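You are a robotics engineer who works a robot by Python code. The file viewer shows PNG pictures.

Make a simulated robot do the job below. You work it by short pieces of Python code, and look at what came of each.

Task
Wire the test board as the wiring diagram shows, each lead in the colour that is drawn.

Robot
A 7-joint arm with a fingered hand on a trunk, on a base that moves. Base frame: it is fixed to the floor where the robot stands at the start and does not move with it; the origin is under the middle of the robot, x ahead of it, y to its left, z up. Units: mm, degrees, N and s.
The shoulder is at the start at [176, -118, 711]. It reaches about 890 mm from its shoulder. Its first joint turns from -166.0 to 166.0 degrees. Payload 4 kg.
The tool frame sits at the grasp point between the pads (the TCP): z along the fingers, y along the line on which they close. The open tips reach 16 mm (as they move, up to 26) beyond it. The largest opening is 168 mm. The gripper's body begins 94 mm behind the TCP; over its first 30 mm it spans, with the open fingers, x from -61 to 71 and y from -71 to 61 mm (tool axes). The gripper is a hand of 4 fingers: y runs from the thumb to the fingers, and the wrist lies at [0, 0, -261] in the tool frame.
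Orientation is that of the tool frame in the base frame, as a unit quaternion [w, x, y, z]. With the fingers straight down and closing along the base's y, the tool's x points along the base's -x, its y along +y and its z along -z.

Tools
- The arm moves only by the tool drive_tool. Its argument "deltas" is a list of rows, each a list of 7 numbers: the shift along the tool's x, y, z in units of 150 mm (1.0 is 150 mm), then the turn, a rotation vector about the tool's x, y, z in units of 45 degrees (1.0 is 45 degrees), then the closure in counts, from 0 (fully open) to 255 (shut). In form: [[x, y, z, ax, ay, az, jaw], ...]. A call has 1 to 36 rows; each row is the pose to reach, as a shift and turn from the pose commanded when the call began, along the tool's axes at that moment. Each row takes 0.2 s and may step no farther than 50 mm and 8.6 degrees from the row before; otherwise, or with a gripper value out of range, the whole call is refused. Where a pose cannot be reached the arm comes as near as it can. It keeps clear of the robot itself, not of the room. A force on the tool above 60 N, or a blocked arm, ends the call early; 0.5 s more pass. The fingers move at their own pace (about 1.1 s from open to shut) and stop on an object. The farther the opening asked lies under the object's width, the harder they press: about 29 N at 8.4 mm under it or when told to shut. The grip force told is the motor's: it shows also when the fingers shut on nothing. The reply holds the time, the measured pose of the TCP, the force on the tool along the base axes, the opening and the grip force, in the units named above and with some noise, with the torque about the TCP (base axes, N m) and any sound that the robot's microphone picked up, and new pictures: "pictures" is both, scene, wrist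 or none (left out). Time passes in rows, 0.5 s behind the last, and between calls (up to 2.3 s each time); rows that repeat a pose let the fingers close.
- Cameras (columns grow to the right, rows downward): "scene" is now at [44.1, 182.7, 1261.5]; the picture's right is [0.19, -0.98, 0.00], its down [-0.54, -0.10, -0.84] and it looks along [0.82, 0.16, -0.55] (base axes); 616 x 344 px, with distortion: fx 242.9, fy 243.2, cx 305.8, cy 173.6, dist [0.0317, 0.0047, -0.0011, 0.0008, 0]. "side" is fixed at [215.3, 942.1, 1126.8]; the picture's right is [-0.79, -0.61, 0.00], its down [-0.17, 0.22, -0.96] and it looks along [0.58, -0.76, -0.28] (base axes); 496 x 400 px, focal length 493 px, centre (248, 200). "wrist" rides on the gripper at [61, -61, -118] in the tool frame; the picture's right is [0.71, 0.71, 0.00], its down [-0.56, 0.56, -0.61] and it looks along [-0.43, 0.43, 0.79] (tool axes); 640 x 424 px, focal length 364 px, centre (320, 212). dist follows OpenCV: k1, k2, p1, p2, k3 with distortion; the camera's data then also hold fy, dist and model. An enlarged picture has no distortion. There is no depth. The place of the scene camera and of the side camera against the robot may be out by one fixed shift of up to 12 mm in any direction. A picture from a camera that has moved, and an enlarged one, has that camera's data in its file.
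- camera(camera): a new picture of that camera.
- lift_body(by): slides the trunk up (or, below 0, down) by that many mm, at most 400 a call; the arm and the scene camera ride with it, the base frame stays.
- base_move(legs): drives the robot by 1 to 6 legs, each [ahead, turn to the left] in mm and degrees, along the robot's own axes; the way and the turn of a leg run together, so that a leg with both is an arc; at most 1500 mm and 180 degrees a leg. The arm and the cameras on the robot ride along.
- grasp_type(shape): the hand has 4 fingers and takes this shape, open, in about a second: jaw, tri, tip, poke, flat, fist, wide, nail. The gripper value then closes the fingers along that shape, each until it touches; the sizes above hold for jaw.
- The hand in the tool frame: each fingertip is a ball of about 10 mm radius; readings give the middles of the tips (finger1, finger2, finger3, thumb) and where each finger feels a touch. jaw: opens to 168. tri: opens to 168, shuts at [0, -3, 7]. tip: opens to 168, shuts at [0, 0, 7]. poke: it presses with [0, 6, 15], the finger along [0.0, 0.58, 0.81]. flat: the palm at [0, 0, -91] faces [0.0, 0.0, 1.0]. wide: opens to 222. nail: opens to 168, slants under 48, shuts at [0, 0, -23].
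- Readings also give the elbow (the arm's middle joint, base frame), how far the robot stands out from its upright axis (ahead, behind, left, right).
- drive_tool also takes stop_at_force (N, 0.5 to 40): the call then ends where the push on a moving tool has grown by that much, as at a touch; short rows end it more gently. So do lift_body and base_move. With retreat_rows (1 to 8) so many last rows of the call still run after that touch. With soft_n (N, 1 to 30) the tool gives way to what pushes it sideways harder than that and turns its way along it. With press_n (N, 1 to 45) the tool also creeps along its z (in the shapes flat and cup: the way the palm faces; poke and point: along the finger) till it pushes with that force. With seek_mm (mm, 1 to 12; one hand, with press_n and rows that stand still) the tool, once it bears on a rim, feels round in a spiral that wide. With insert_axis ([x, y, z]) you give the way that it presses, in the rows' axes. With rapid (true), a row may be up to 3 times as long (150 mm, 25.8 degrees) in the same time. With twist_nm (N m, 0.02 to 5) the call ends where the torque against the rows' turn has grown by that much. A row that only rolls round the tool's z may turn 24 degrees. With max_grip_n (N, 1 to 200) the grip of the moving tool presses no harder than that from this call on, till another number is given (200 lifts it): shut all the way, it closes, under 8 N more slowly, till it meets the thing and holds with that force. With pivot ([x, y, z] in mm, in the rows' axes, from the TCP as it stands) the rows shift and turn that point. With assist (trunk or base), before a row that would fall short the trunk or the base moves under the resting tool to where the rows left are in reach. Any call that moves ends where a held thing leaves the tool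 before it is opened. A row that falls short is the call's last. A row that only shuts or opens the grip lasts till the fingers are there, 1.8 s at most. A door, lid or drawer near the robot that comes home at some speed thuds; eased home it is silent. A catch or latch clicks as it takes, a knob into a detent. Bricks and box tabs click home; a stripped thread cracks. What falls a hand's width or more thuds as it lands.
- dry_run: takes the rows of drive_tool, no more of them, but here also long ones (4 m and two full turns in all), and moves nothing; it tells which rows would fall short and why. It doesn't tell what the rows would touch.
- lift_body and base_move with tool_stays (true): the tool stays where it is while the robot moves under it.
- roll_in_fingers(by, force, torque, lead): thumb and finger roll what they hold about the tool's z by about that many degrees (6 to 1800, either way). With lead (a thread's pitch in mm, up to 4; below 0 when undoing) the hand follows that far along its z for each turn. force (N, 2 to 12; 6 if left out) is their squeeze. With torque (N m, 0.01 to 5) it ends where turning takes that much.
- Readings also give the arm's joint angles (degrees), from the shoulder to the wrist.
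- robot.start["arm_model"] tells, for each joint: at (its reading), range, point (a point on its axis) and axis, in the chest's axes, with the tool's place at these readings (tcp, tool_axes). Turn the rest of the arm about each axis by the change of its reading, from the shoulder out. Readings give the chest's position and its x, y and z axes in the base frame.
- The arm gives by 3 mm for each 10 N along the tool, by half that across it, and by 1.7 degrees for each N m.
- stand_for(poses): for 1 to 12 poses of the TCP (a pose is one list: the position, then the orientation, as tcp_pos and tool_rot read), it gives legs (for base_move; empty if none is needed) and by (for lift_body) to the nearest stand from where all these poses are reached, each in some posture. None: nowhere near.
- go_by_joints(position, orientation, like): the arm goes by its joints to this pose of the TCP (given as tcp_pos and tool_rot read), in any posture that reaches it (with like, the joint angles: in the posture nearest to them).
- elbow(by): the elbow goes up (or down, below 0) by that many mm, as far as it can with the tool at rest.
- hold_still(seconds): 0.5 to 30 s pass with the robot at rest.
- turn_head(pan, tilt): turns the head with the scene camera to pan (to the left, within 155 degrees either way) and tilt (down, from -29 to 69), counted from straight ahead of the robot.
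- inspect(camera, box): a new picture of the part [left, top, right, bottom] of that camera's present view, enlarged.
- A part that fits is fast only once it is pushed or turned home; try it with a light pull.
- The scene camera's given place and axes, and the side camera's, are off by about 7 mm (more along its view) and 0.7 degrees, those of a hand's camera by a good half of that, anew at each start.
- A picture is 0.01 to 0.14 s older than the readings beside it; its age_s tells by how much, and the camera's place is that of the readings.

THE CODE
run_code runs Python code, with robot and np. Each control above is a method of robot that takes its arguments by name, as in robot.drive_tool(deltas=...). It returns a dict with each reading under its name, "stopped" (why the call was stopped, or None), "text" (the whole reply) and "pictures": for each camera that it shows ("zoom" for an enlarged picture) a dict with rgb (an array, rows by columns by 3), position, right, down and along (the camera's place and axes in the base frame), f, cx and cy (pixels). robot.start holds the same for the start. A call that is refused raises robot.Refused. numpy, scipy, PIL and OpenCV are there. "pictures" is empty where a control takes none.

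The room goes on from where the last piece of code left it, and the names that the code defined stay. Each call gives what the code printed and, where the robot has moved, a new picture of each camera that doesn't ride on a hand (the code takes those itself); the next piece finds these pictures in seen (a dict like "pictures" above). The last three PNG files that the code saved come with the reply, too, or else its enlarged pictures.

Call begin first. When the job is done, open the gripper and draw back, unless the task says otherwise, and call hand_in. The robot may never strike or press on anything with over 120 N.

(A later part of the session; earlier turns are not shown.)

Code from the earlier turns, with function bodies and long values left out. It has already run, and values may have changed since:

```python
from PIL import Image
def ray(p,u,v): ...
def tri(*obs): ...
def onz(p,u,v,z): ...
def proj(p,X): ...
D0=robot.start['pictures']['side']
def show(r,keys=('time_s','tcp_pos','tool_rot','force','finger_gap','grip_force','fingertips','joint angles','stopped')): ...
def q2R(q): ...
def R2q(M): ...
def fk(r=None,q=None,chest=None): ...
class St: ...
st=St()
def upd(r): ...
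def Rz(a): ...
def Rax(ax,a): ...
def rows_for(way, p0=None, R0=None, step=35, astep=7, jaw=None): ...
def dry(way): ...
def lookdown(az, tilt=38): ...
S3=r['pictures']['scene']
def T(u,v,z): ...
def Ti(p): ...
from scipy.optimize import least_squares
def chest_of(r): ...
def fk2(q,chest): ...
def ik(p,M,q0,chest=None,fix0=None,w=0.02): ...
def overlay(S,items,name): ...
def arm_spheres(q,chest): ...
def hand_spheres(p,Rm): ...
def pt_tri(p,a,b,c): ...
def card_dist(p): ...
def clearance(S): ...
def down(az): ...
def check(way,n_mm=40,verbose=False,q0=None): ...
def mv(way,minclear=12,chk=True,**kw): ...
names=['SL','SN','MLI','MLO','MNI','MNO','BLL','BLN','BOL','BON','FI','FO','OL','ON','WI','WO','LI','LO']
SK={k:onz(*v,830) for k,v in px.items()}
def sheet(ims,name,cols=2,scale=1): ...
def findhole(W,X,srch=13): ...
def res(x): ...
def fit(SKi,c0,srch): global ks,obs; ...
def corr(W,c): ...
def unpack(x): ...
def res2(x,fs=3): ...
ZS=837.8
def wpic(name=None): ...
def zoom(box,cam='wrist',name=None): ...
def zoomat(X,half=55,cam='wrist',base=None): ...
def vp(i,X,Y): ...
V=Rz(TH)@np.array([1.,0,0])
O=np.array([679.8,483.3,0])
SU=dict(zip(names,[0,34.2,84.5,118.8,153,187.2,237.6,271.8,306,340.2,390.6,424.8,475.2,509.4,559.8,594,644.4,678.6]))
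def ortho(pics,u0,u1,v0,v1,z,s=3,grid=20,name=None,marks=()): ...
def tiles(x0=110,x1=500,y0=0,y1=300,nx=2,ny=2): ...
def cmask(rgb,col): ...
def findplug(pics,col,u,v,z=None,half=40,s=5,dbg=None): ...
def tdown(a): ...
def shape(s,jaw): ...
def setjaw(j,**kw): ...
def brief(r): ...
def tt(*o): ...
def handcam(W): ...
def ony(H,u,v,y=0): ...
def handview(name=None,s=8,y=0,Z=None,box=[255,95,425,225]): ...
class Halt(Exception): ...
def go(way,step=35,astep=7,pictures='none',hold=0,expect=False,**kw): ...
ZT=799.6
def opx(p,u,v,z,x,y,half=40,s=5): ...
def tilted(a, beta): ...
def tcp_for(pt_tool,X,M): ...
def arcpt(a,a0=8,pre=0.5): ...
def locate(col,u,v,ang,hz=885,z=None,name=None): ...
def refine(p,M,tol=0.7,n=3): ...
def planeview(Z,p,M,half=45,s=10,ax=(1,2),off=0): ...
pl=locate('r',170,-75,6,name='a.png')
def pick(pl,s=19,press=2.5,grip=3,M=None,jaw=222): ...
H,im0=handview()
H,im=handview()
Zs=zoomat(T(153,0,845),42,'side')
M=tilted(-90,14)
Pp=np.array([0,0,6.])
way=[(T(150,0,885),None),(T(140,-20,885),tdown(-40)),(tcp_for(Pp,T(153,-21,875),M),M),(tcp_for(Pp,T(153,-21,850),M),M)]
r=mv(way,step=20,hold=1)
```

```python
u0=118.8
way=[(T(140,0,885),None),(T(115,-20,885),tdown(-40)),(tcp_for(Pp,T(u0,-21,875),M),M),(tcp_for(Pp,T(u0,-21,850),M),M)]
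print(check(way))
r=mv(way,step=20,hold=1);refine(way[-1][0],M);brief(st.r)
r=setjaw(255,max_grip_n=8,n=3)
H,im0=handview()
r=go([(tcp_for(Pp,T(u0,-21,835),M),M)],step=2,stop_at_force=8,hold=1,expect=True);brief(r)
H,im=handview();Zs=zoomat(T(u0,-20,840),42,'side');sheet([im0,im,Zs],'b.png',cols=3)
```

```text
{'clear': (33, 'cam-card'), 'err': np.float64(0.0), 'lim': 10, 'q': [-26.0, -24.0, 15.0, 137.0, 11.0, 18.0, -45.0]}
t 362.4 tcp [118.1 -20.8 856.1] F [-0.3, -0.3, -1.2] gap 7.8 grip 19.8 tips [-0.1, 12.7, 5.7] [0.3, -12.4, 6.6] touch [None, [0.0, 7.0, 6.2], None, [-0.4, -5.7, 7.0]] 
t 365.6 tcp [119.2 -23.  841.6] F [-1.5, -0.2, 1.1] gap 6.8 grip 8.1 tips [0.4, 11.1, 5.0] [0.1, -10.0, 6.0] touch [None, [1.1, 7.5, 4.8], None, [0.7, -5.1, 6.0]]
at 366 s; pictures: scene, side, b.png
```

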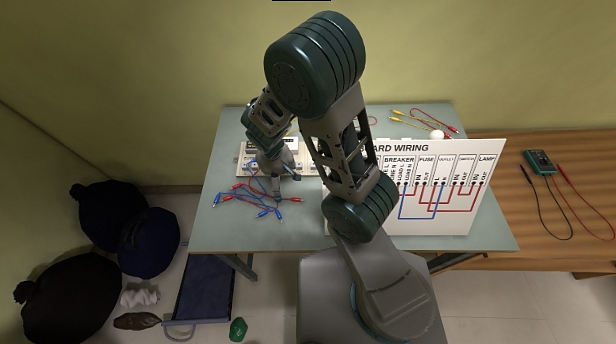

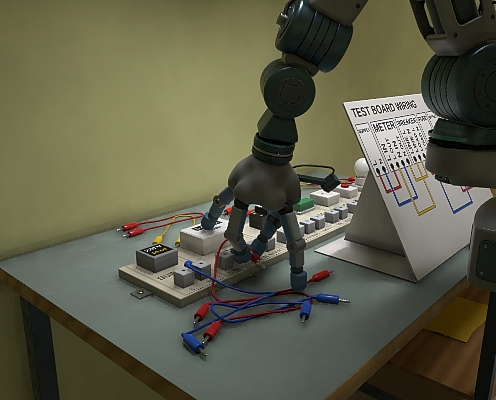

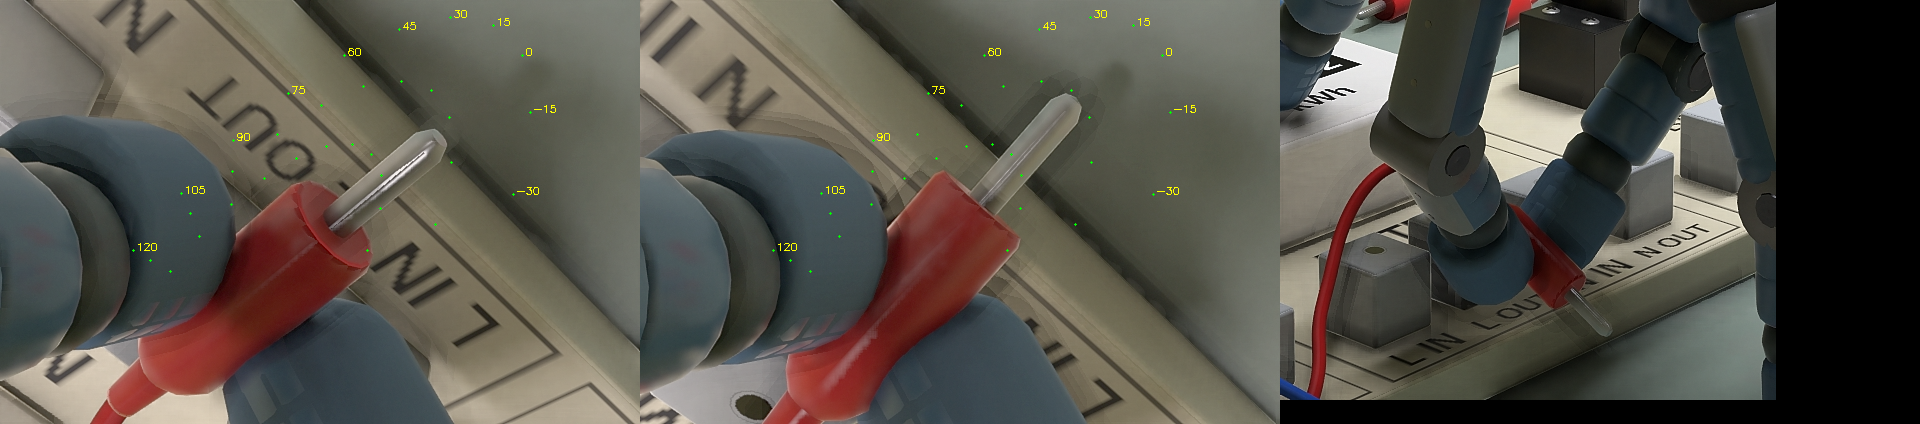

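```python
r=go([(st.p+[0,0,30],None)],step=6,hold=2);brief(r)
H,im=handview();Zs=zoomat(st.p+st.R@[10,0,10],42,'side')
pvw=planeview(Zs,st.p+[0,0,0],st.R,ax=(0,2))
sheet([im,Zs],'b.png',cols=2);Image.fromarray(pvw).save('a.png')
```

```text
t 367.1 tcp [119.1 -23.7 871.2] F [-0.04, -0.03, -0.12] gap 6.7 grip 8.6 tips [0.4, 11.1, 5.0] [0.1, -10.0, 6.0] touch [None, [0.2, 6.7, 4.4], None, [0.3, -4.9, 5.9]]
at 367 s; pictures: scene, side, b.png, a.png
```

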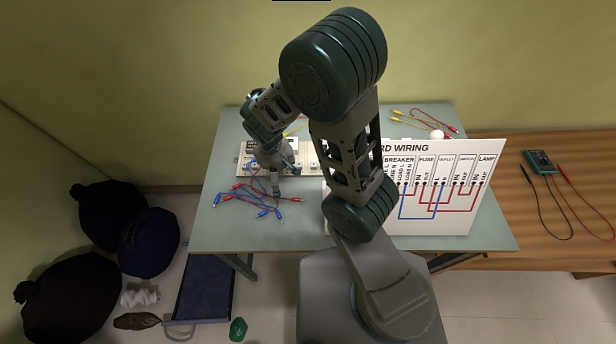

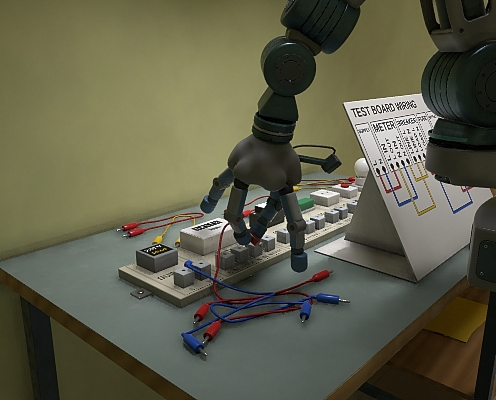

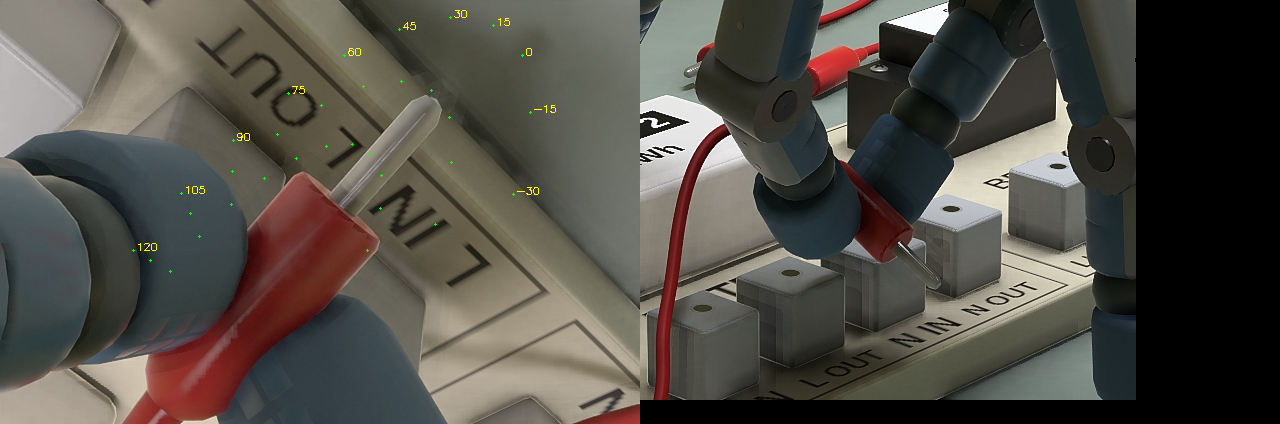

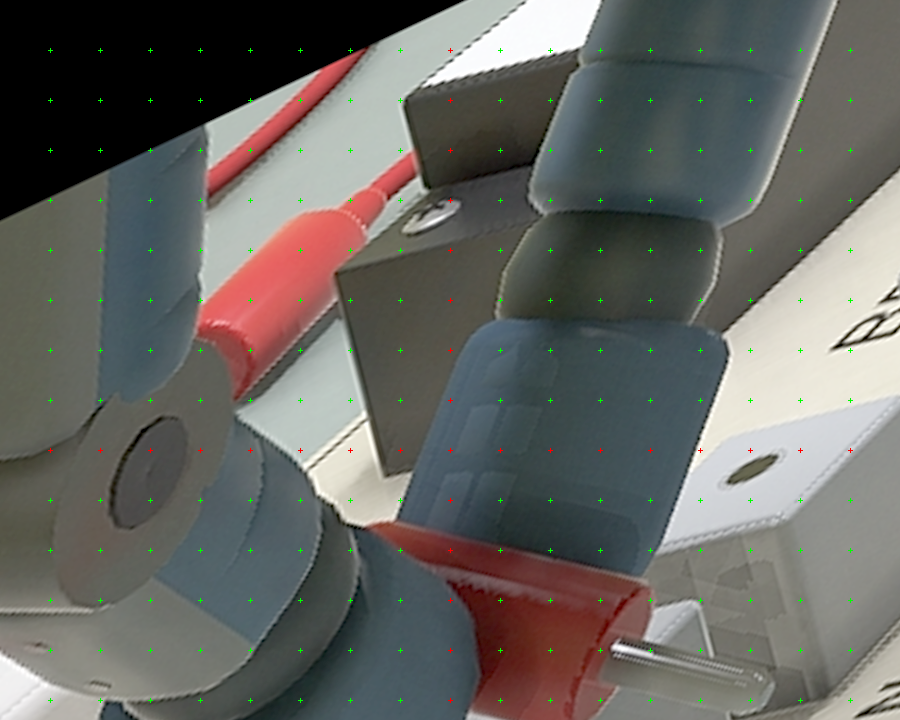

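```python
for k in names: SK[k]=T(SU[k],0,ZS)
so=[(Zs,62,308,'MLI'),(Zs,150,273,'MLO'),(Zs,310,209,'MNO'),(Zs,418,166,'BLL')]
Zl=zoomat(SK['SN'],42,'side');Image.fromarray(Zl['rgb']).save('a.png')
def rs(c): return np.concatenate([(proj(corr(Z,c),SK[k])-[u,v])/1.0 for Z,u,v,k in so]+[c[:3]/8,c[3:]/0.7])
s=least_squares(rs,np.zeros(6));CS=s.x;print(CS,s.fun)
def intool(X,r=None): return st.R.T@(X-st.p)
def worldcam(H):
    W=dict(H);W['position']=st.p+st.R@H['position']
    for k in('right','down','along'): W[k]=st.R@H[k]
    return W
Hw=worldcam(H);Zc=corr(Zs,CS)
a,e=tri((Hw,427,108),(Zc,296,283));print(intool(a),e)
b,e=tri((Hw,338,215),(Zc,256,241));print(intool(b),e)
print(ony(H,427,108),ony(H,338,215))
```

```text
[-3.4 -1.5 -9.2  0.5  0.5 -0.1] [-0.4  0.2 -0.1 -0.   0.7 -0.2 -0.2  0.  -0.4 -0.2 -1.2  0.7  0.7 -0.1]
[32.7 -0.  15. ] [0.0, 0.0]
[17.7  0.7 10. ] [0.0, 0.0]
[32.7  0.  15.1] [18.2  0.   8.4]
at 367 s; pictures: a.png
```

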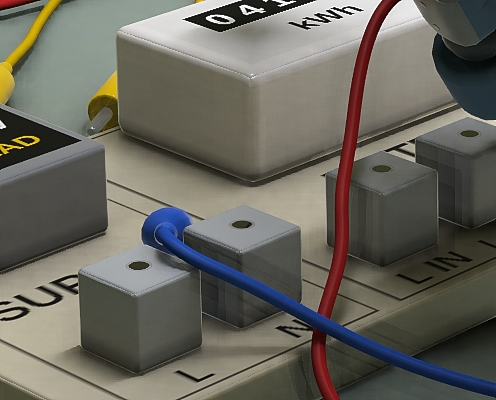

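```python
u0=84.5;Pp=np.array([0.5,0,5.]);Ltip=32.;gam=18
def arcpose(u0,a,beta,vw=12.5,zt=832,head=-90,pre=0.):
    M=tilted(head,beta);hv=Ti(O+tdown(head)[:,0])[:2]
    P=T(u0-hv[0]*(Ltip*np.cos(np.radians(a))-pre),vw-hv[1]*(Ltip*np.cos(np.radians(a))-pre),zt+Ltip*np.sin(np.radians(a)))
    return tcp_for(Pp,P,M),M
p,M=arcpose(u0,32,14,pre=-3)
r=mv([(st.p+[0,0,8],None),(p+[0,0,25],M),(p,M)],step=12,hold=1);refine(p,M);brief(st.r)
ims=[handview()[1]]
r=go([arcpose(u0,a,14) for a in (32,36,40,44,48,52,56)],hold=1);brief(r)
H,im=handview();Zs=zoomat(T(u0,20,845),42,'side');sheet(ims+[im,Zs],'b.png',cols=3)
```

```text
t 371.5 tcp [ 82.9  43.3 854.8] F [-0.6, 0.1, 0.0] gap 6.7 grip 8.4 tips [0.4, 11.1, 5.0] [0.1, -10.0, 6.0] touch [None, [0.0, 6.4, 5.4], None, [-0.2, -4.9, 5.8]] 
t 373.2 tcp [ 84.1  27.7 863.9] F [0.9, -1.0, 0.1] gap 6.6 grip 7.9 tips [0.4, 11.1, 5.0] [0.1, -10.0, 6.0] touch [None, [-0.6, 7.5, 5.0], None, [-0.4, -5.1, 6.5]]
at 373 s; pictures: scene, side, b.png
```

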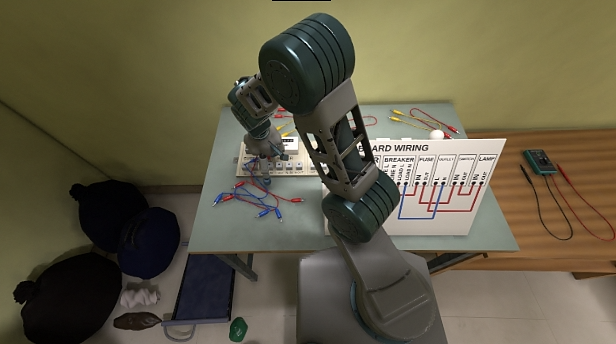

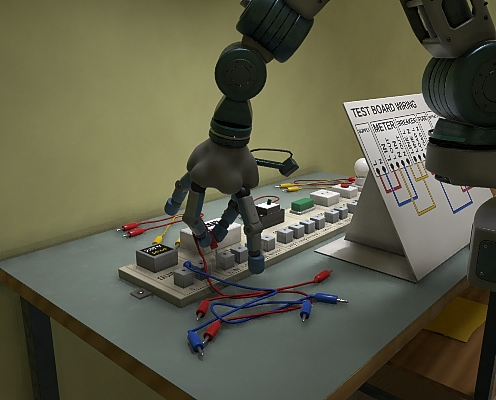

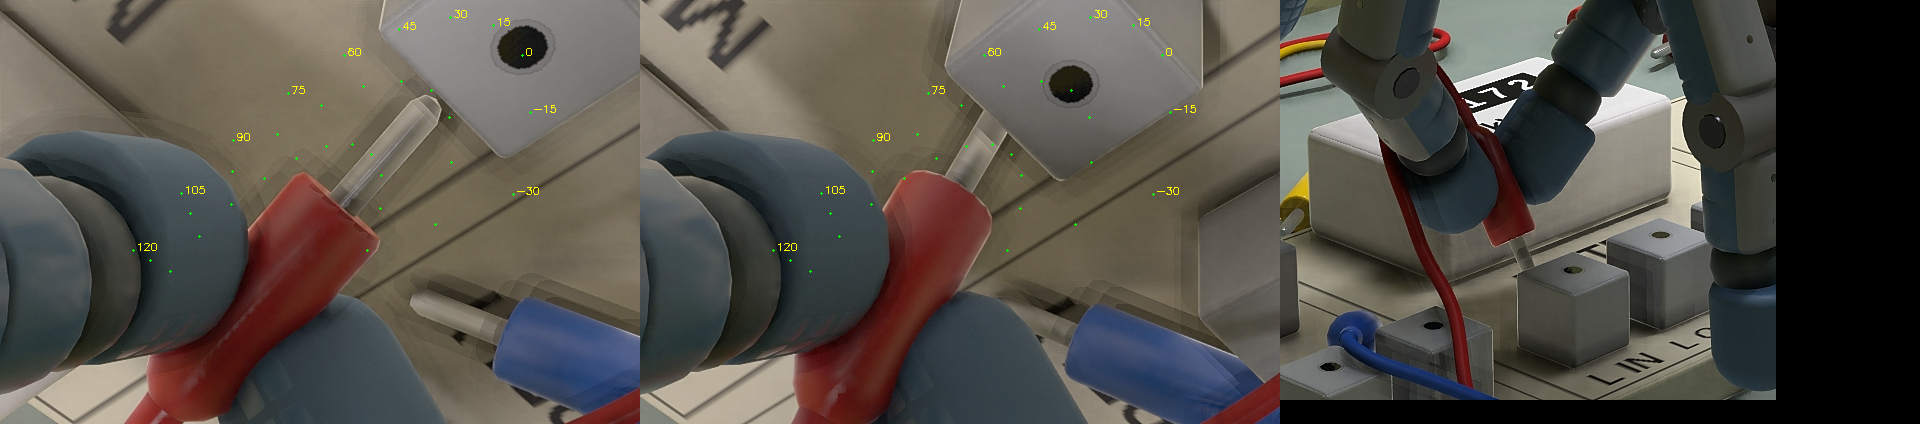

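```python
r=go([arcpose(u0,a,b) for a,b in ((59,13),(62,11),(65,9),(68,7),(71,5),(74,3))],hold=1);brief(r)
ims=[handview()[1]]
r=go([arcpose(u0,a,b) for a,b in ((77,1),(80,0),(83,0),(86,0),(90,0))],hold=1);brief(r)
H,im=handview();Zs=zoomat(T(u0,20,845),42,'side');sheet(ims+[im,Zs],'b.png',cols=3)
```

```text
t 374.8 tcp [ 85.6  22.4 867.6] F [1.9, -0.3, -0.4] gap 6.6 grip 7.8 tips [0.4, 11.1, 5.0] [0.1, -10.0, 6.0] touch [None, [0.0, 6.6, 4.7], None, [0.9, -4.7, 6.4]] 
t 376.3 tcp [ 84.3  14.1 869.2] F [1.5, 0.9, -0.1] gap 6.6 grip 8.0 tips [0.4, 11.1, 5.0] [-0.2, -9.5, 5.1] touch [None, [-0.2, 6.8, 4.5], None, [-0.3, -5.2, 5.5]]
at 377 s; pictures: scene, side, b.png
```

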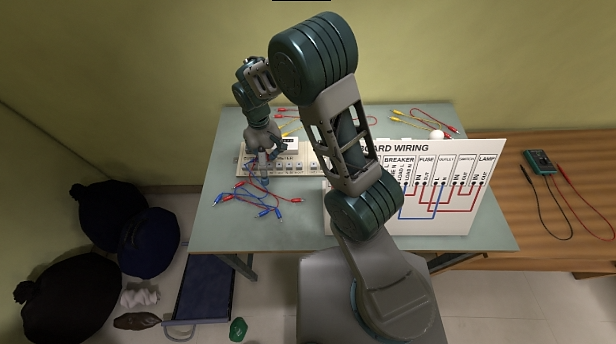

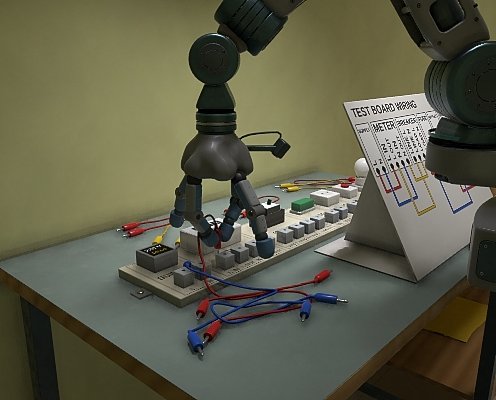

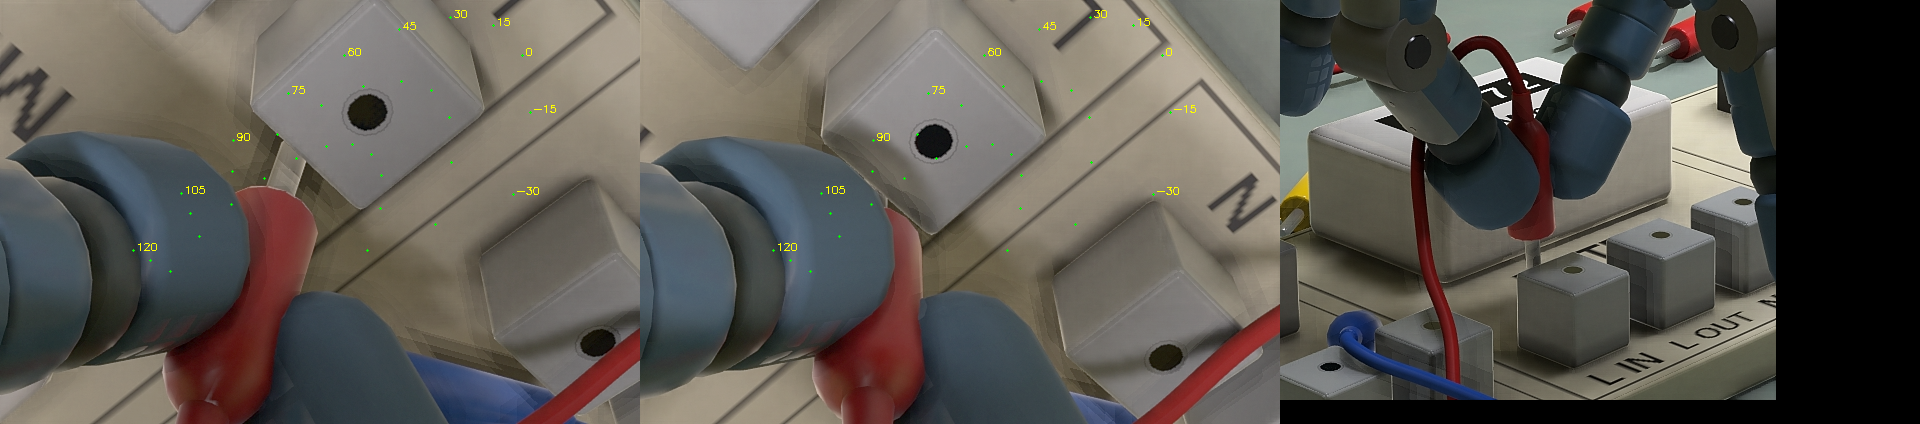

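```python
M=tdown(-90)
r=go([(st.p+V*2.5,M),(st.p+V*2.5+[0,0,12],M)],step=4,hold=1)
r=setjaw(255,max_grip_n=20,n=3);brief(r)
r=go([(T(u0,1,880),M)],step=5,hold=2);refine(T(u0,1,880),M);brief(st.r)
H,im=handview(box=[268,130,374,200]);Zs=corr(zoomat(T(u0,0,850),42,'side'),CS);sheet([im,Zs],'b.png',cols=2)
```

```text
t 378.9 tcp [ 83.6  14.3 881.3] F [-0.03, -0.09, -0.24] gap 7.1 grip 20.5 tips [0.1, 10.0, 5.0] [-0.3, -8.9, 4.5] touch [None, [0.8, 6.5, 5.0], None, [-0.4, -5.3, 5.4]] 
t 381.8 tcp [ 85.9  -0.2 880.4] F [-0.1, 0.1, 0.2] gap 7.1 grip 19.6 tips [0.1, 10.0, 5.0] [-0.3, -8.9, 4.5] touch [None, [-0.2, 7.4, 5.3], None, [0.5, -5.2, 4.4]]
at 382 s; pictures: scene, side, b.png
```

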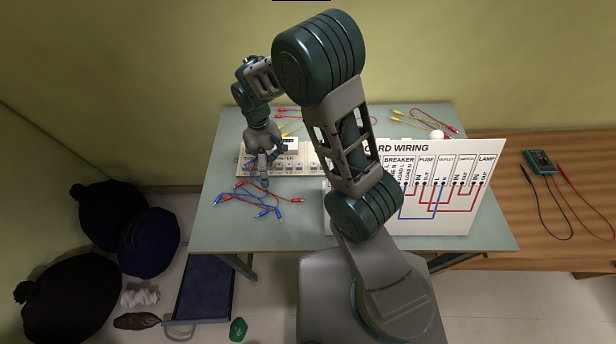

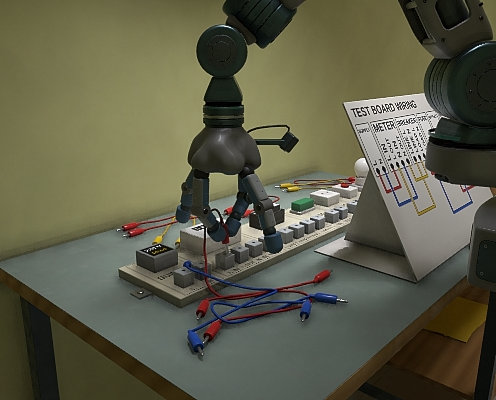

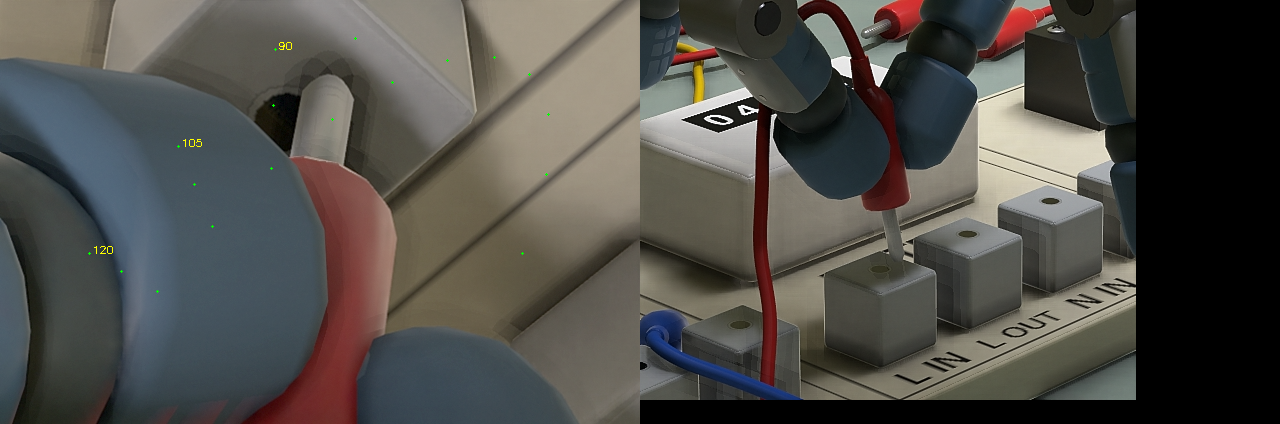

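```python
Hw=worldcam(H)
a,e=tri((Hw,331,90),(Zs,257,257));print(intool(a),e,Ti(a))
b,e=tri((Hw,314,215),(Zs,246,203));print(intool(b),e,Ti(b))
print(ony(H,331,90),'hole',tt((Hw,283,118),(Zs,240,269)),Ti(onz(Hw,283,118,ZS)))
o,d=ray(Zs,225,60);o=intool(o);d=st.R.T@d;print('relief',o+d*(1.0-o[1])/d[1])
```

```text
[ 6.   0.3 37.9] [0.4, 0.4] [ 85.5  -6.3 842.5]
[ 3.2  1.2 23.4] [0.6, 0.6] [ 84.7  -3.5 857. ]
[ 6.4  0.  37.9] hole (array([ 84.8,  -0.4, 837.8]), [0.2, 0.2]) [ 85.   -0.6 837.8]
relief [ -5.    1.  -14.4]
at 382 s; pictures: none, as the robot has not moved
```

```python
tipT=np.array([6.1,0.3,37.9]);M=tilted(-90,12);hole=T(84.8,-0.4,ZS)
p=tcp_for(tipT,hole+[0,0,4.5],M)
r=go([(p+[0,0,2],M),(p,M)],step=5,astep=4,hold=2);refine(p,M,0.5);brief(st.r)
H,im=handview(box=[268,130,374,200]);Zs=corr(zoomat(T(u0,0,850),42,'side'),CS);sheet([im,Zs],'b.png',cols=2)
```

```text
t 385.2 tcp [ 84.7  -3.7 881.8] F [-1.1, -0.2, 0.5] gap 7.1 grip 20.0 tips [0.1, 10.0, 5.0] [-0.3, -8.9, 4.5] touch [None, [0.1, 7.3, 5.1], None, [-0.4, -4.3, 5.3]]
at 385 s; pictures: scene, side, b.png
```

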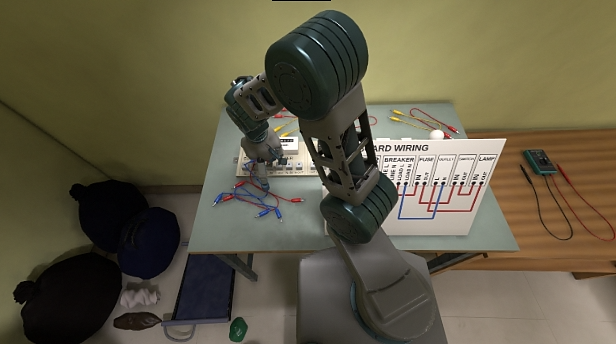

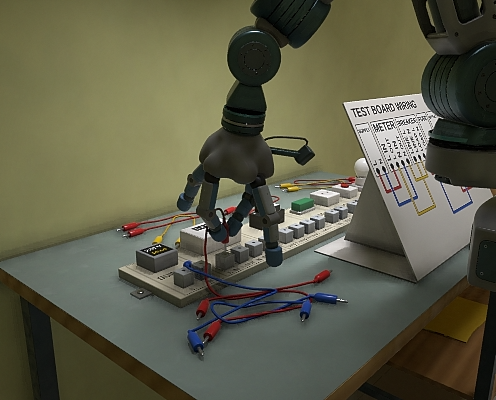

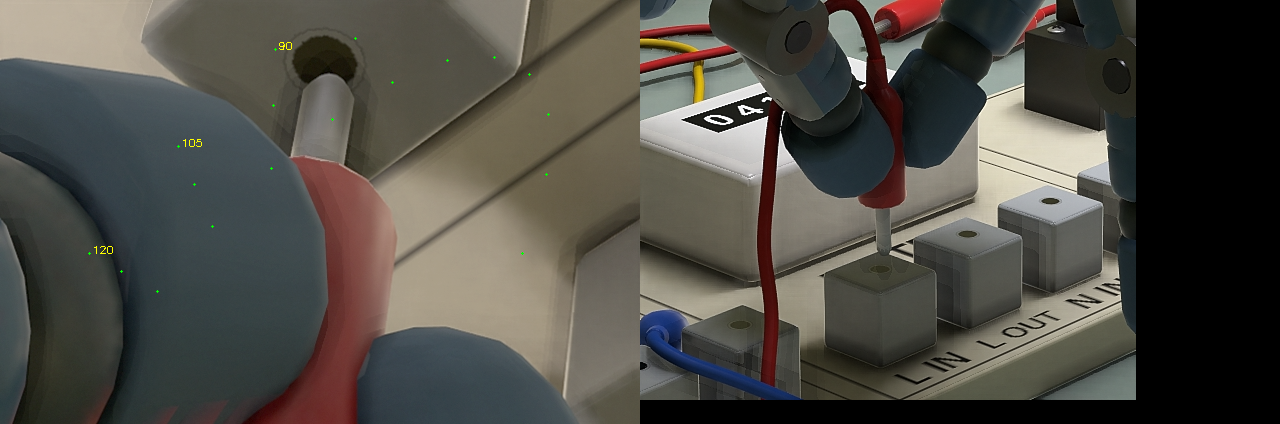

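```python
Hw=worldcam(H)
a,e=tri((Hw,331,90),(Zs,244,249));h,e2=tri((Hw,325,62),(Zs,241,269));print(Ti(a),e,Ti(h),e2,Ti(onz(Hw,325,62,ZS)),Ti(st.p+st.R@tipT))
dx=h-a;dx[2]=0
r=go([(st.p+dx,None)],hold=1)
r=go([(st.p+[0,0,-22],None)],step=1.5,stop_at_force=5,expect=True);brief(r);print(r['text'][-400:])
H,im=handview(box=[268,130,374,200]);Zs=corr(zoomat(T(u0,0,850),42,'side'),CS);sheet([im,Zs],'b.png',cols=2)
```

```text
[ 84.8  -2.  843.8] [0.3, 0.3] [ 84.9  -0.4 837.9] [0.1, 0.1] [ 84.8  -0.2 837.8] [ 84.6  -1.8 843.5]
t 388.3 tcp [ 84.6  -0.8 869.2] F [-0.2, 0.7, -1.4] gap 7.2 grip 20.4 tips [0.1, 10.0, 5.0] [-0.3, -8.9, 4.5] touch [None, [0.5, 6.5, 5.1], None, [0.6, -5.5, 4.7]] 
4.0, 6.0]
robot x, y, heading: [173.5, 142.2, -5.3]
stands out: [583.0, 256.0, 366.0, 267.0]
chest position: [169.4, 141.5, 1099.5]
chest axes: [[0.9958, -0.0913, -0.0001], [0.0913, 0.9958, -0.0002], [0.0001, 0.0002, 1.0]]
head pan, tilt: [0.0, 58.1]
stopped in row 10: the force on the tool changed by as much as was asked; the commanded pose now lies on the row's line, as far along as the tool got
at 388 s; pictures: scene, side, b.png
```

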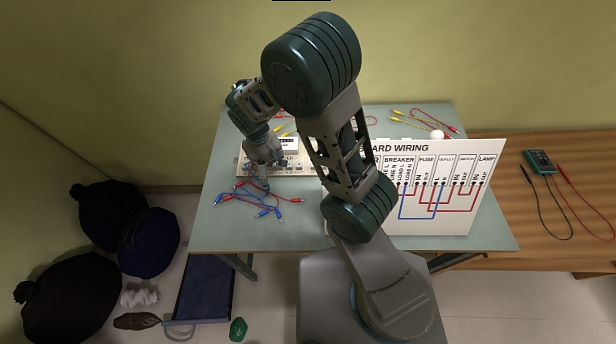

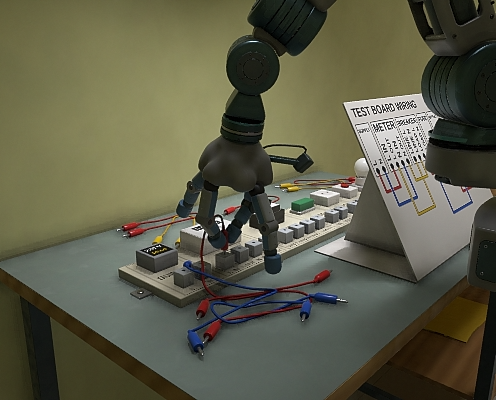

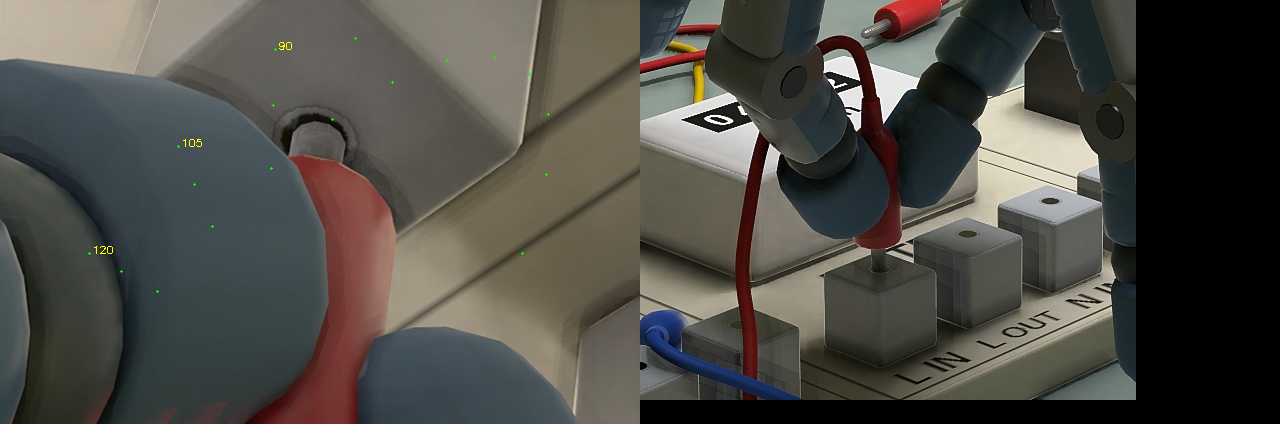

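```python
r=go([(st.p+[0,0,-14],None)],step=1.5,stop_at_force=15,expect=True);brief(r);print([l for l in r['text'].split('\n') if 'sound' in l or 'stopped' in l or 'click' in l])
H,im=handview(box=[268,130,374,200]);Zs=corr(zoomat(T(u0,0,850),42,'side'),CS);sheet([im,Zs],'b.png',cols=2)
```

```text
t 390.7 tcp [ 84.5  -1.3 861.9] F [-1.6, -2.3, 8.9] gap 8.2 grip 20.0 tips [0.1, 10.0, 5.0] [-0.6, -9.7, 3.9] touch [None, [0.2, 6.7, 4.4], None, [0.4, -5.2, 5.3]] 
[]
at 391 s; pictures: scene, side, b.png
```

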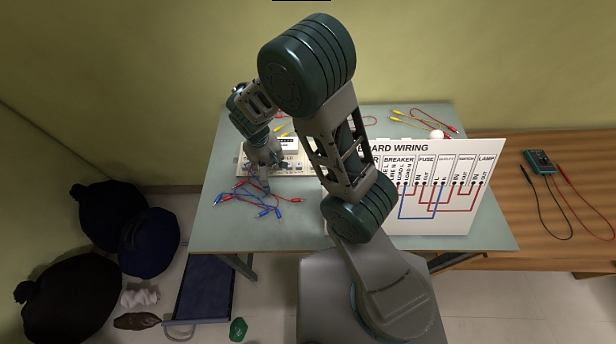

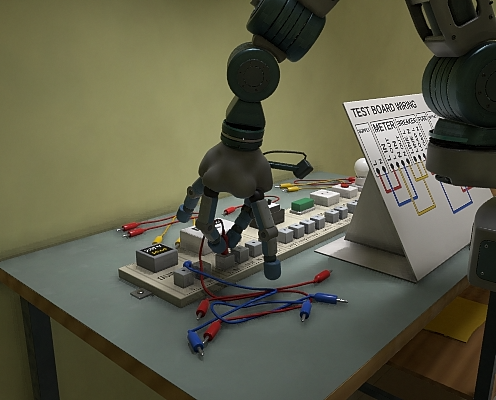

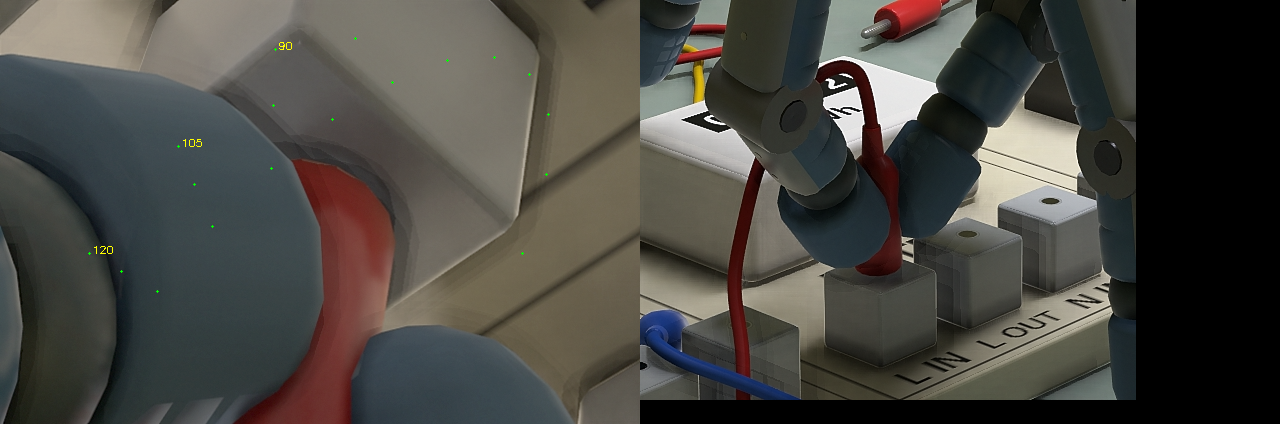

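```python
r=go([(st.p+[0,0,2],None)],hold=1);brief(r)
r=setjaw(215,max_grip_n=200);brief(r)
r=go([(st.p+[0,0,50],None)],step=5,stop_at_force=3,hold=1);brief(r)
r=mv([(T(60,-100,1000),tdown(225),0)],hold=2)
Zs=corr(zoomat(T(u0,0,850),42,'side'),CS);Image.fromarray(Zs['rgb']).save('b.png')
pics=tiles()
ortho(pics,-140,280,-200,100,804,s=3,name='a.png')
```

```text
t 391.3 tcp [ 84.4  -1.8 861.7] F [0.3, -3.3, 4.5] gap 8.2 grip 20.4 tips [0.1, 10.0, 5.0] [-0.7, -9.1, 4.9] touch [None, [0.2, 6.9, 5.1], None, [0.0, -5.6, 4.0]] 
t 392.9 tcp [ 84.2  -1.9 861.7] F [-0.1, -0.74, 0.28] gap 26.3 grip 0.1 tips [0.0, 22.6, 7.6] [0.3, -23.0, 6.7] touch None 
t 395.4 tcp [ 84.8  -2.6 908.4] F [-0.6, -0.2, -0.2] gap 26.3 grip 0.1 tips [0.0, 22.6, 7.6] [0.3, -23.0, 6.7] touch None
at 397 s; pictures: scene, side, b.png, a.png
```

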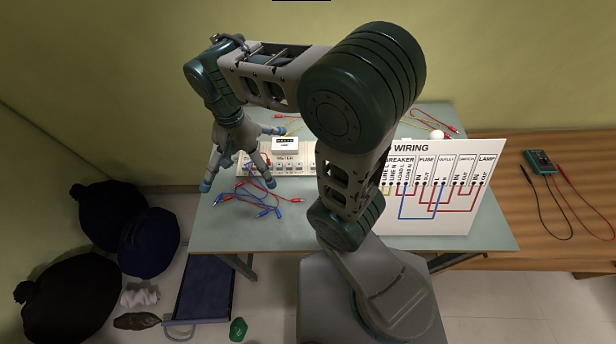

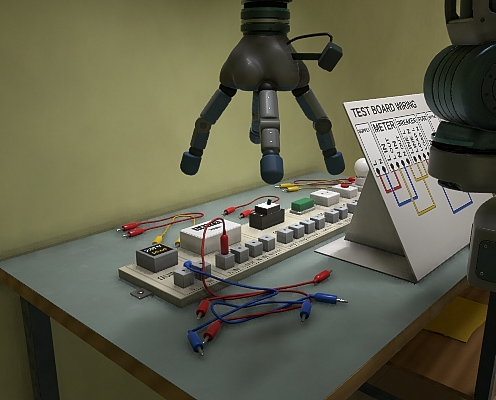

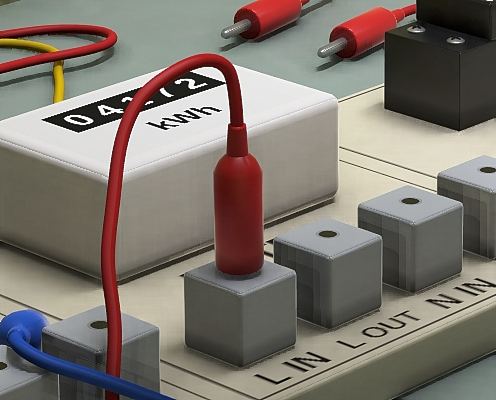

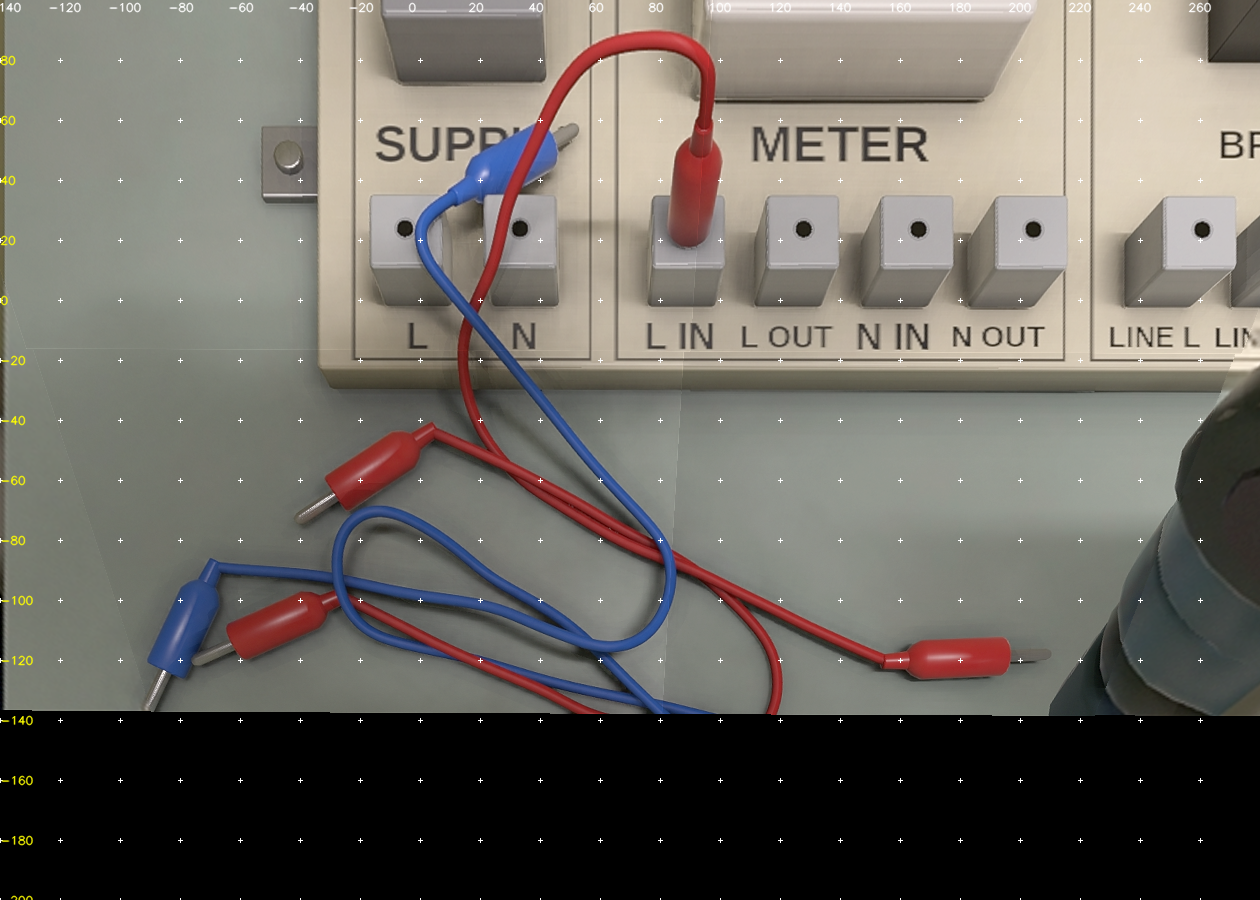

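```python
def pick(pl,s=14,press=9,jaw=222,lift=12):
    G=pl['F']-pl['d']*s;M=tdown(pl['ang'])
    r=mv([(T(*G,850),M,jaw),(T(*G,828),M,jaw)],hold=1,max_grip_n=200);refine(T(*G,828),M,0.9,2)
    r=go([(T(*G,810),M)],step=4,stop_at_force=2.5,expect=True)
    r=setjaw(jaw,press_n=press,n=6);brief(r)
    r=setjaw(255,press_n=press,max_grip_n=5,n=8)
    r=go([(st.p+[0,0,lift+3],None)],step=6,hold=1);brief(r)
    return r
r=mv([(T(70,-115,960),tdown(-65),150),(T(90,-118,930),tdown(4)),(T(170,-119,900),None)])
pl=locate('r',180,-119,4)
r=pick(pl)
r=setjaw(255,max_grip_n=10,n=3);brief(r)
H,im=handview();sheet([pl['im'],im],'b.png')
```

```text
Traceback (most recent call last):
  File "code70", line 10, in <module>
    r=mv([(T(70,-115,960),tdown(-65),150),(T(90,-118,930),tdown(4)),(T(170,-119,900),None)])
  File "code18", line 18, in mv
    if c['clear'][0]<minclear or c['err']>3: raise RuntimeError(str(c))
                                             ^^^^^^^^^^^^^^^^^^^^^^^^^^
RuntimeError: {'clear': (-3, 'outer-card'), 'err': np.float64(0.0), 'lim': 4, 'q': [-8.0, -48.0, -2.0, 143.0, 0.0, 38.0, -128.0]}
at 397 s; pictures: none, as the robot has not moved
```

```python
way=[(T(70,-115,960),tdown(-65),150),(T(90,-118,930),tdown(4)),(T(120,-119,870),None),(T(172,-119,866),None)]
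print(check(way));r=mv(way,hold=2)
def look(col,u,v,z=None):
    z=ZT+7 if z is None else z
    W=wpic();Zp=zoomat(T(u,v,z),70,base=W);pl=findplug([W,Zp],col,u,v,z=z)
    print('F',pl['F'],'ang',round(pl['ang'],1),'w',round(pl['w'],1));pl['W']=W;pl['Z']=Zp;return pl
pl=look('r',180,-119)
r=pick(pl)
r=setjaw(255,max_grip_n=10,n=3);brief(r)
H,im=handview();sheet([pl['im'],im],'b.png')
```

```text
{'clear': (9, 'outer-card'), 'err': np.float64(0.0), 'lim': 2, 'q': [-8.0, -48.0, 5.0, 145.0, 0.0, 29.0, -129.0]}
Traceback (most recent call last):
  File "code71", line 3, in <module>
    print(check(way));r=mv(way,hold=2)
                        ~~^^^^^^^^^^^^
  File "code18", line 18, in mv
    if c['clear'][0]<minclear or c['err']>3: raise RuntimeError(str(c))
                                             ^^^^^^^^^^^^^^^^^^^^^^^^^^
RuntimeError: {'clear': (9, 'outer-card'), 'err': np.float64(0.0), 'lim': 2, 'q': [-8.0, -48.0, 5.0, 145.0, 0.0, 29.0, -129.0]}
at 397 s; pictures: none, as the robot has not moved
```

```python
for p,M_,*_ in way+[(T(172,-119,840),None)]:
    M_=tdown(4) if M_ is None else M_
    S_=hand_spheres(p,M_);k=min(S_,key=lambda s:card_dist(s[0])-s[1]);print(Ti(p),Ti(k[0]),k[1:],round(card_dist(k[0])-k[1]))
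print('card edge',tt((Zs if 0 else corr(D0,CS),343,102),(S3,328,26)),Ti(onz(corr(D0,CS),417,282,801)))
```

```text
[  70. -115.  960.] [ 165.7 -149.8 1090. ] (22, 'cam') 107
[  90. -118.  930.] [ 213.7 -109.4  942. ] (12, 'outer') 44
[ 120. -119.  870.] [ 227.7 -111.5  906. ] (12, 'outer') 42
[ 172. -119.  866.] [ 248.1 -113.7  944.3] (16, 'outer') 9
[ 172. -119.  840.] [ 248.1 -113.7  918.3] (16, 'outer') 20
card edge (array([ 272.7,  -80.7, 1067.6]), [3.4, 3.4]) [ 268. -235.  801.]
at 397 s; pictures: none, as the robot has not moved
```

```python
r=mv(way[:3]);r=mv([(T(165,-119,864),None)],step=10,hold=2,minclear=5,stop_at_force=4)
def look(col,u,v,z=None):
    z=ZT+7 if z is None else z
    W=wpic();Zp=zoomat(T(u,v,z),70,base=W);pl=findplug([W,Zp],col,u,v,z=z)
    print('F',pl['F'],'ang',round(pl['ang'],1),'w',round(pl['w'],1));pl['W']=W;pl['Z']=Zp;return pl
pl=look('r',180,-119)
def pick(pl,s=14,press=9,jaw=222,lift=12,minclear=5):
    G=pl['F']-pl['d']*s;M=tdown(pl['ang'])
    r=mv([(T(*G,846),M,jaw),(T(*G,828),M,jaw)],hold=1,max_grip_n=200,minclear=minclear);refine(T(*G,828),M,0.9,2)
    r=go([(T(*G,810),M)],step=4,stop_at_force=2.5,expect=True)
    r=setjaw(jaw,press_n=press,n=6);brief(r)
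    r=setjaw(255,press_n=press,max_grip_n=5,n=8)
    r=go([(st.p+[0,0,lift+3],None)],step=6,hold=1);brief(r)
    return r
r=pick(pl)
r=setjaw(255,max_grip_n=10,n=3);brief(r)
H,im=handview();sheet([pl['im'],im],'b.png')
```

```text
clearance now (15, 'outer-card')
F [ 193.6 -117.9] ang 2.4 w 13.5
clearance now (20, 'outer-card')
t 408.9 tcp [ 177.7 -120.1  818.3] F [-0.07, -0.54, 8.71] gap 20.9 grip 0.0 tips [-0.9, 20.3, 7.1] [0.3, -20.3, 6.8] touch [None, [3.0, 21.5, 17.8], None, [2.0, -21.1, 18.8]] 
t 412.1 tcp [ 177.4 -119.6  829.4] F [0.4, 0.4, 0.7] gap 7.5 grip 5.2 tips [0.3, 13.9, 7.5] [0.3, -11.4, 6.2] touch [None, [0.2, 6.8, 10.0], None, [-0.8, -4.9, 8.4]] 
t 413.1 tcp [ 177.2 -119.6  828.9] F [0.13, 0.1, -0.01] gap 8.6 grip 5.0 tips [-0.2, 14.4, 6.3] [0.3, -11.4, 6.2] touch [None, [0.2, 7.3, 10.3], None, [0.7, -5.0, 9.0]]
at 413 s; pictures: scene, side, b.png
```

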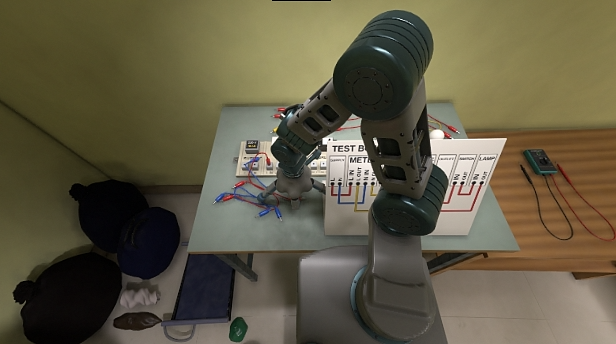

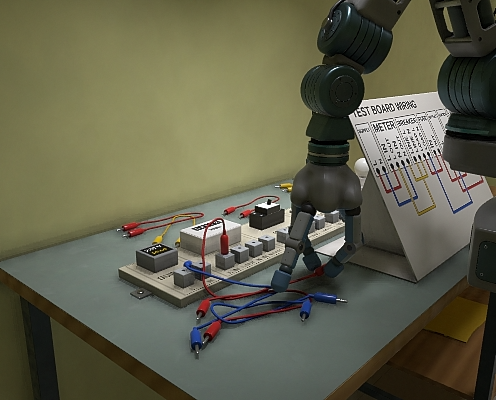

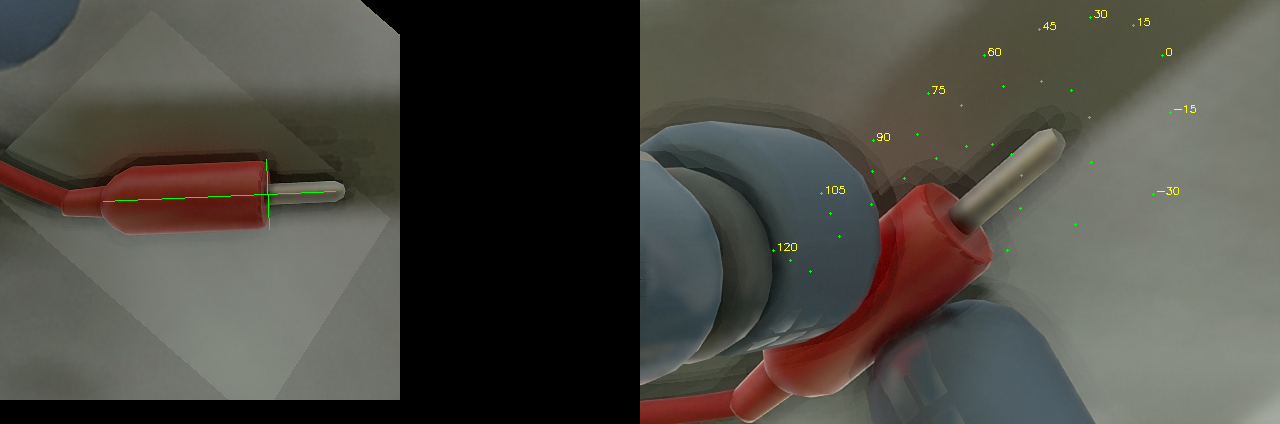

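```python
MR=tdown(-90)
way=[(T(135,-115,850),None),(T(120,-70,915),None),(T(120,-50,925),MR),(T(153,41.5,900),MR),(T(153,41.5,868),MR)]
print(check(way))
r=mv(way[:2],step=20,minclear=5);r=mv(way[2:],step=20,hold=1);refine(way[-1][0],MR,0.8,2);brief(st.r)
H,im0=handview()
r=go([(T(153,41.5,846),MR)],step=2,stop_at_force=8,hold=1,expect=True);brief(r)
H,im=handview();Zs=corr(zoomat(T(153,40,840),42,'side'),CS);sheet([im0,im,Zs],'b.png',cols=3)
```

```text
{'clear': (21, 'cam-card'), 'err': np.float64(0.0), 'lim': 14, 'q': [2.0, -42.0, 28.0, 109.0, -0.0, 43.0, -51.0]}
t 419.7 tcp [148.   33.3 901.9] F [-0.7, 0.1, 0.6] gap 0.0 grip 7.3 tips [0.2, 9.1, 7.5] [0.0, -8.1, 6.7] touch None 
Traceback (most recent call last):
  File "code74", line 5, in <module>
    r=mv(way[:2],step=20,minclear=5);r=mv(way[2:],step=20,hold=1);refine(way[-1][0],MR,0.8,2);brief(st.r)
                                       ~~^^^^^^^^^^^^^^^^^^^^^^^^
  File "code18", line 19, in mv
    r=go(way,**kw)
  File "code34", line 9, in go
    if not(expect and 'as much as was asked' in r['stopped']): brief(r);raise Halt(r['stopped'])
                                                                        ^^^^^^^^^^^^^^^^^^^^^^^^
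Halt: stopped in row 21: the held thing left the tool; the commanded pose is now the measured one
at 420 s; pictures: scene, side
```

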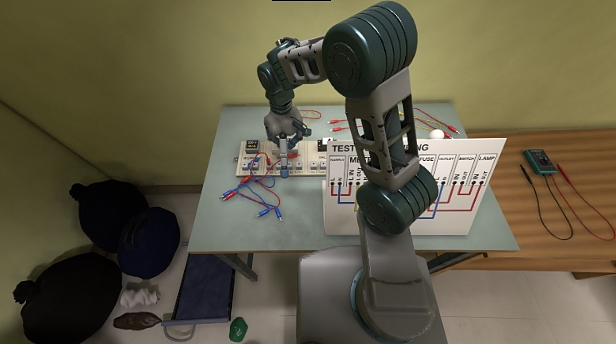

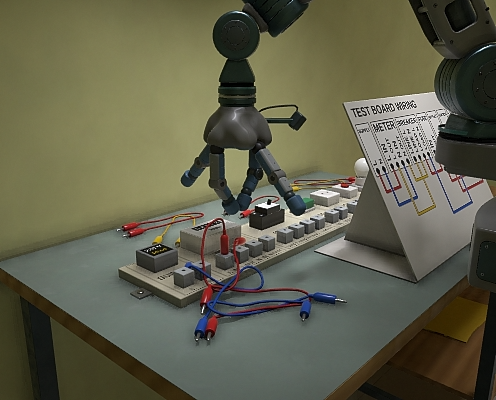

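```python
r=mv([(T(130,0,960),None,0),(T(60,-110,1000),tdown(225),0)],hold=2)
Zs=corr(zoomat(T(50,-40,830),90,'side'),CS);Image.fromarray(Zs['rgb']).resize((992,800),Image.LANCZOS).save('b.png')
pics=tiles(y1=280)
ortho(pics,-140,240,-170,100,804,s=3,name='a.png')
```

```text
at 422 s; pictures: scene, side, b.png, a.png
```

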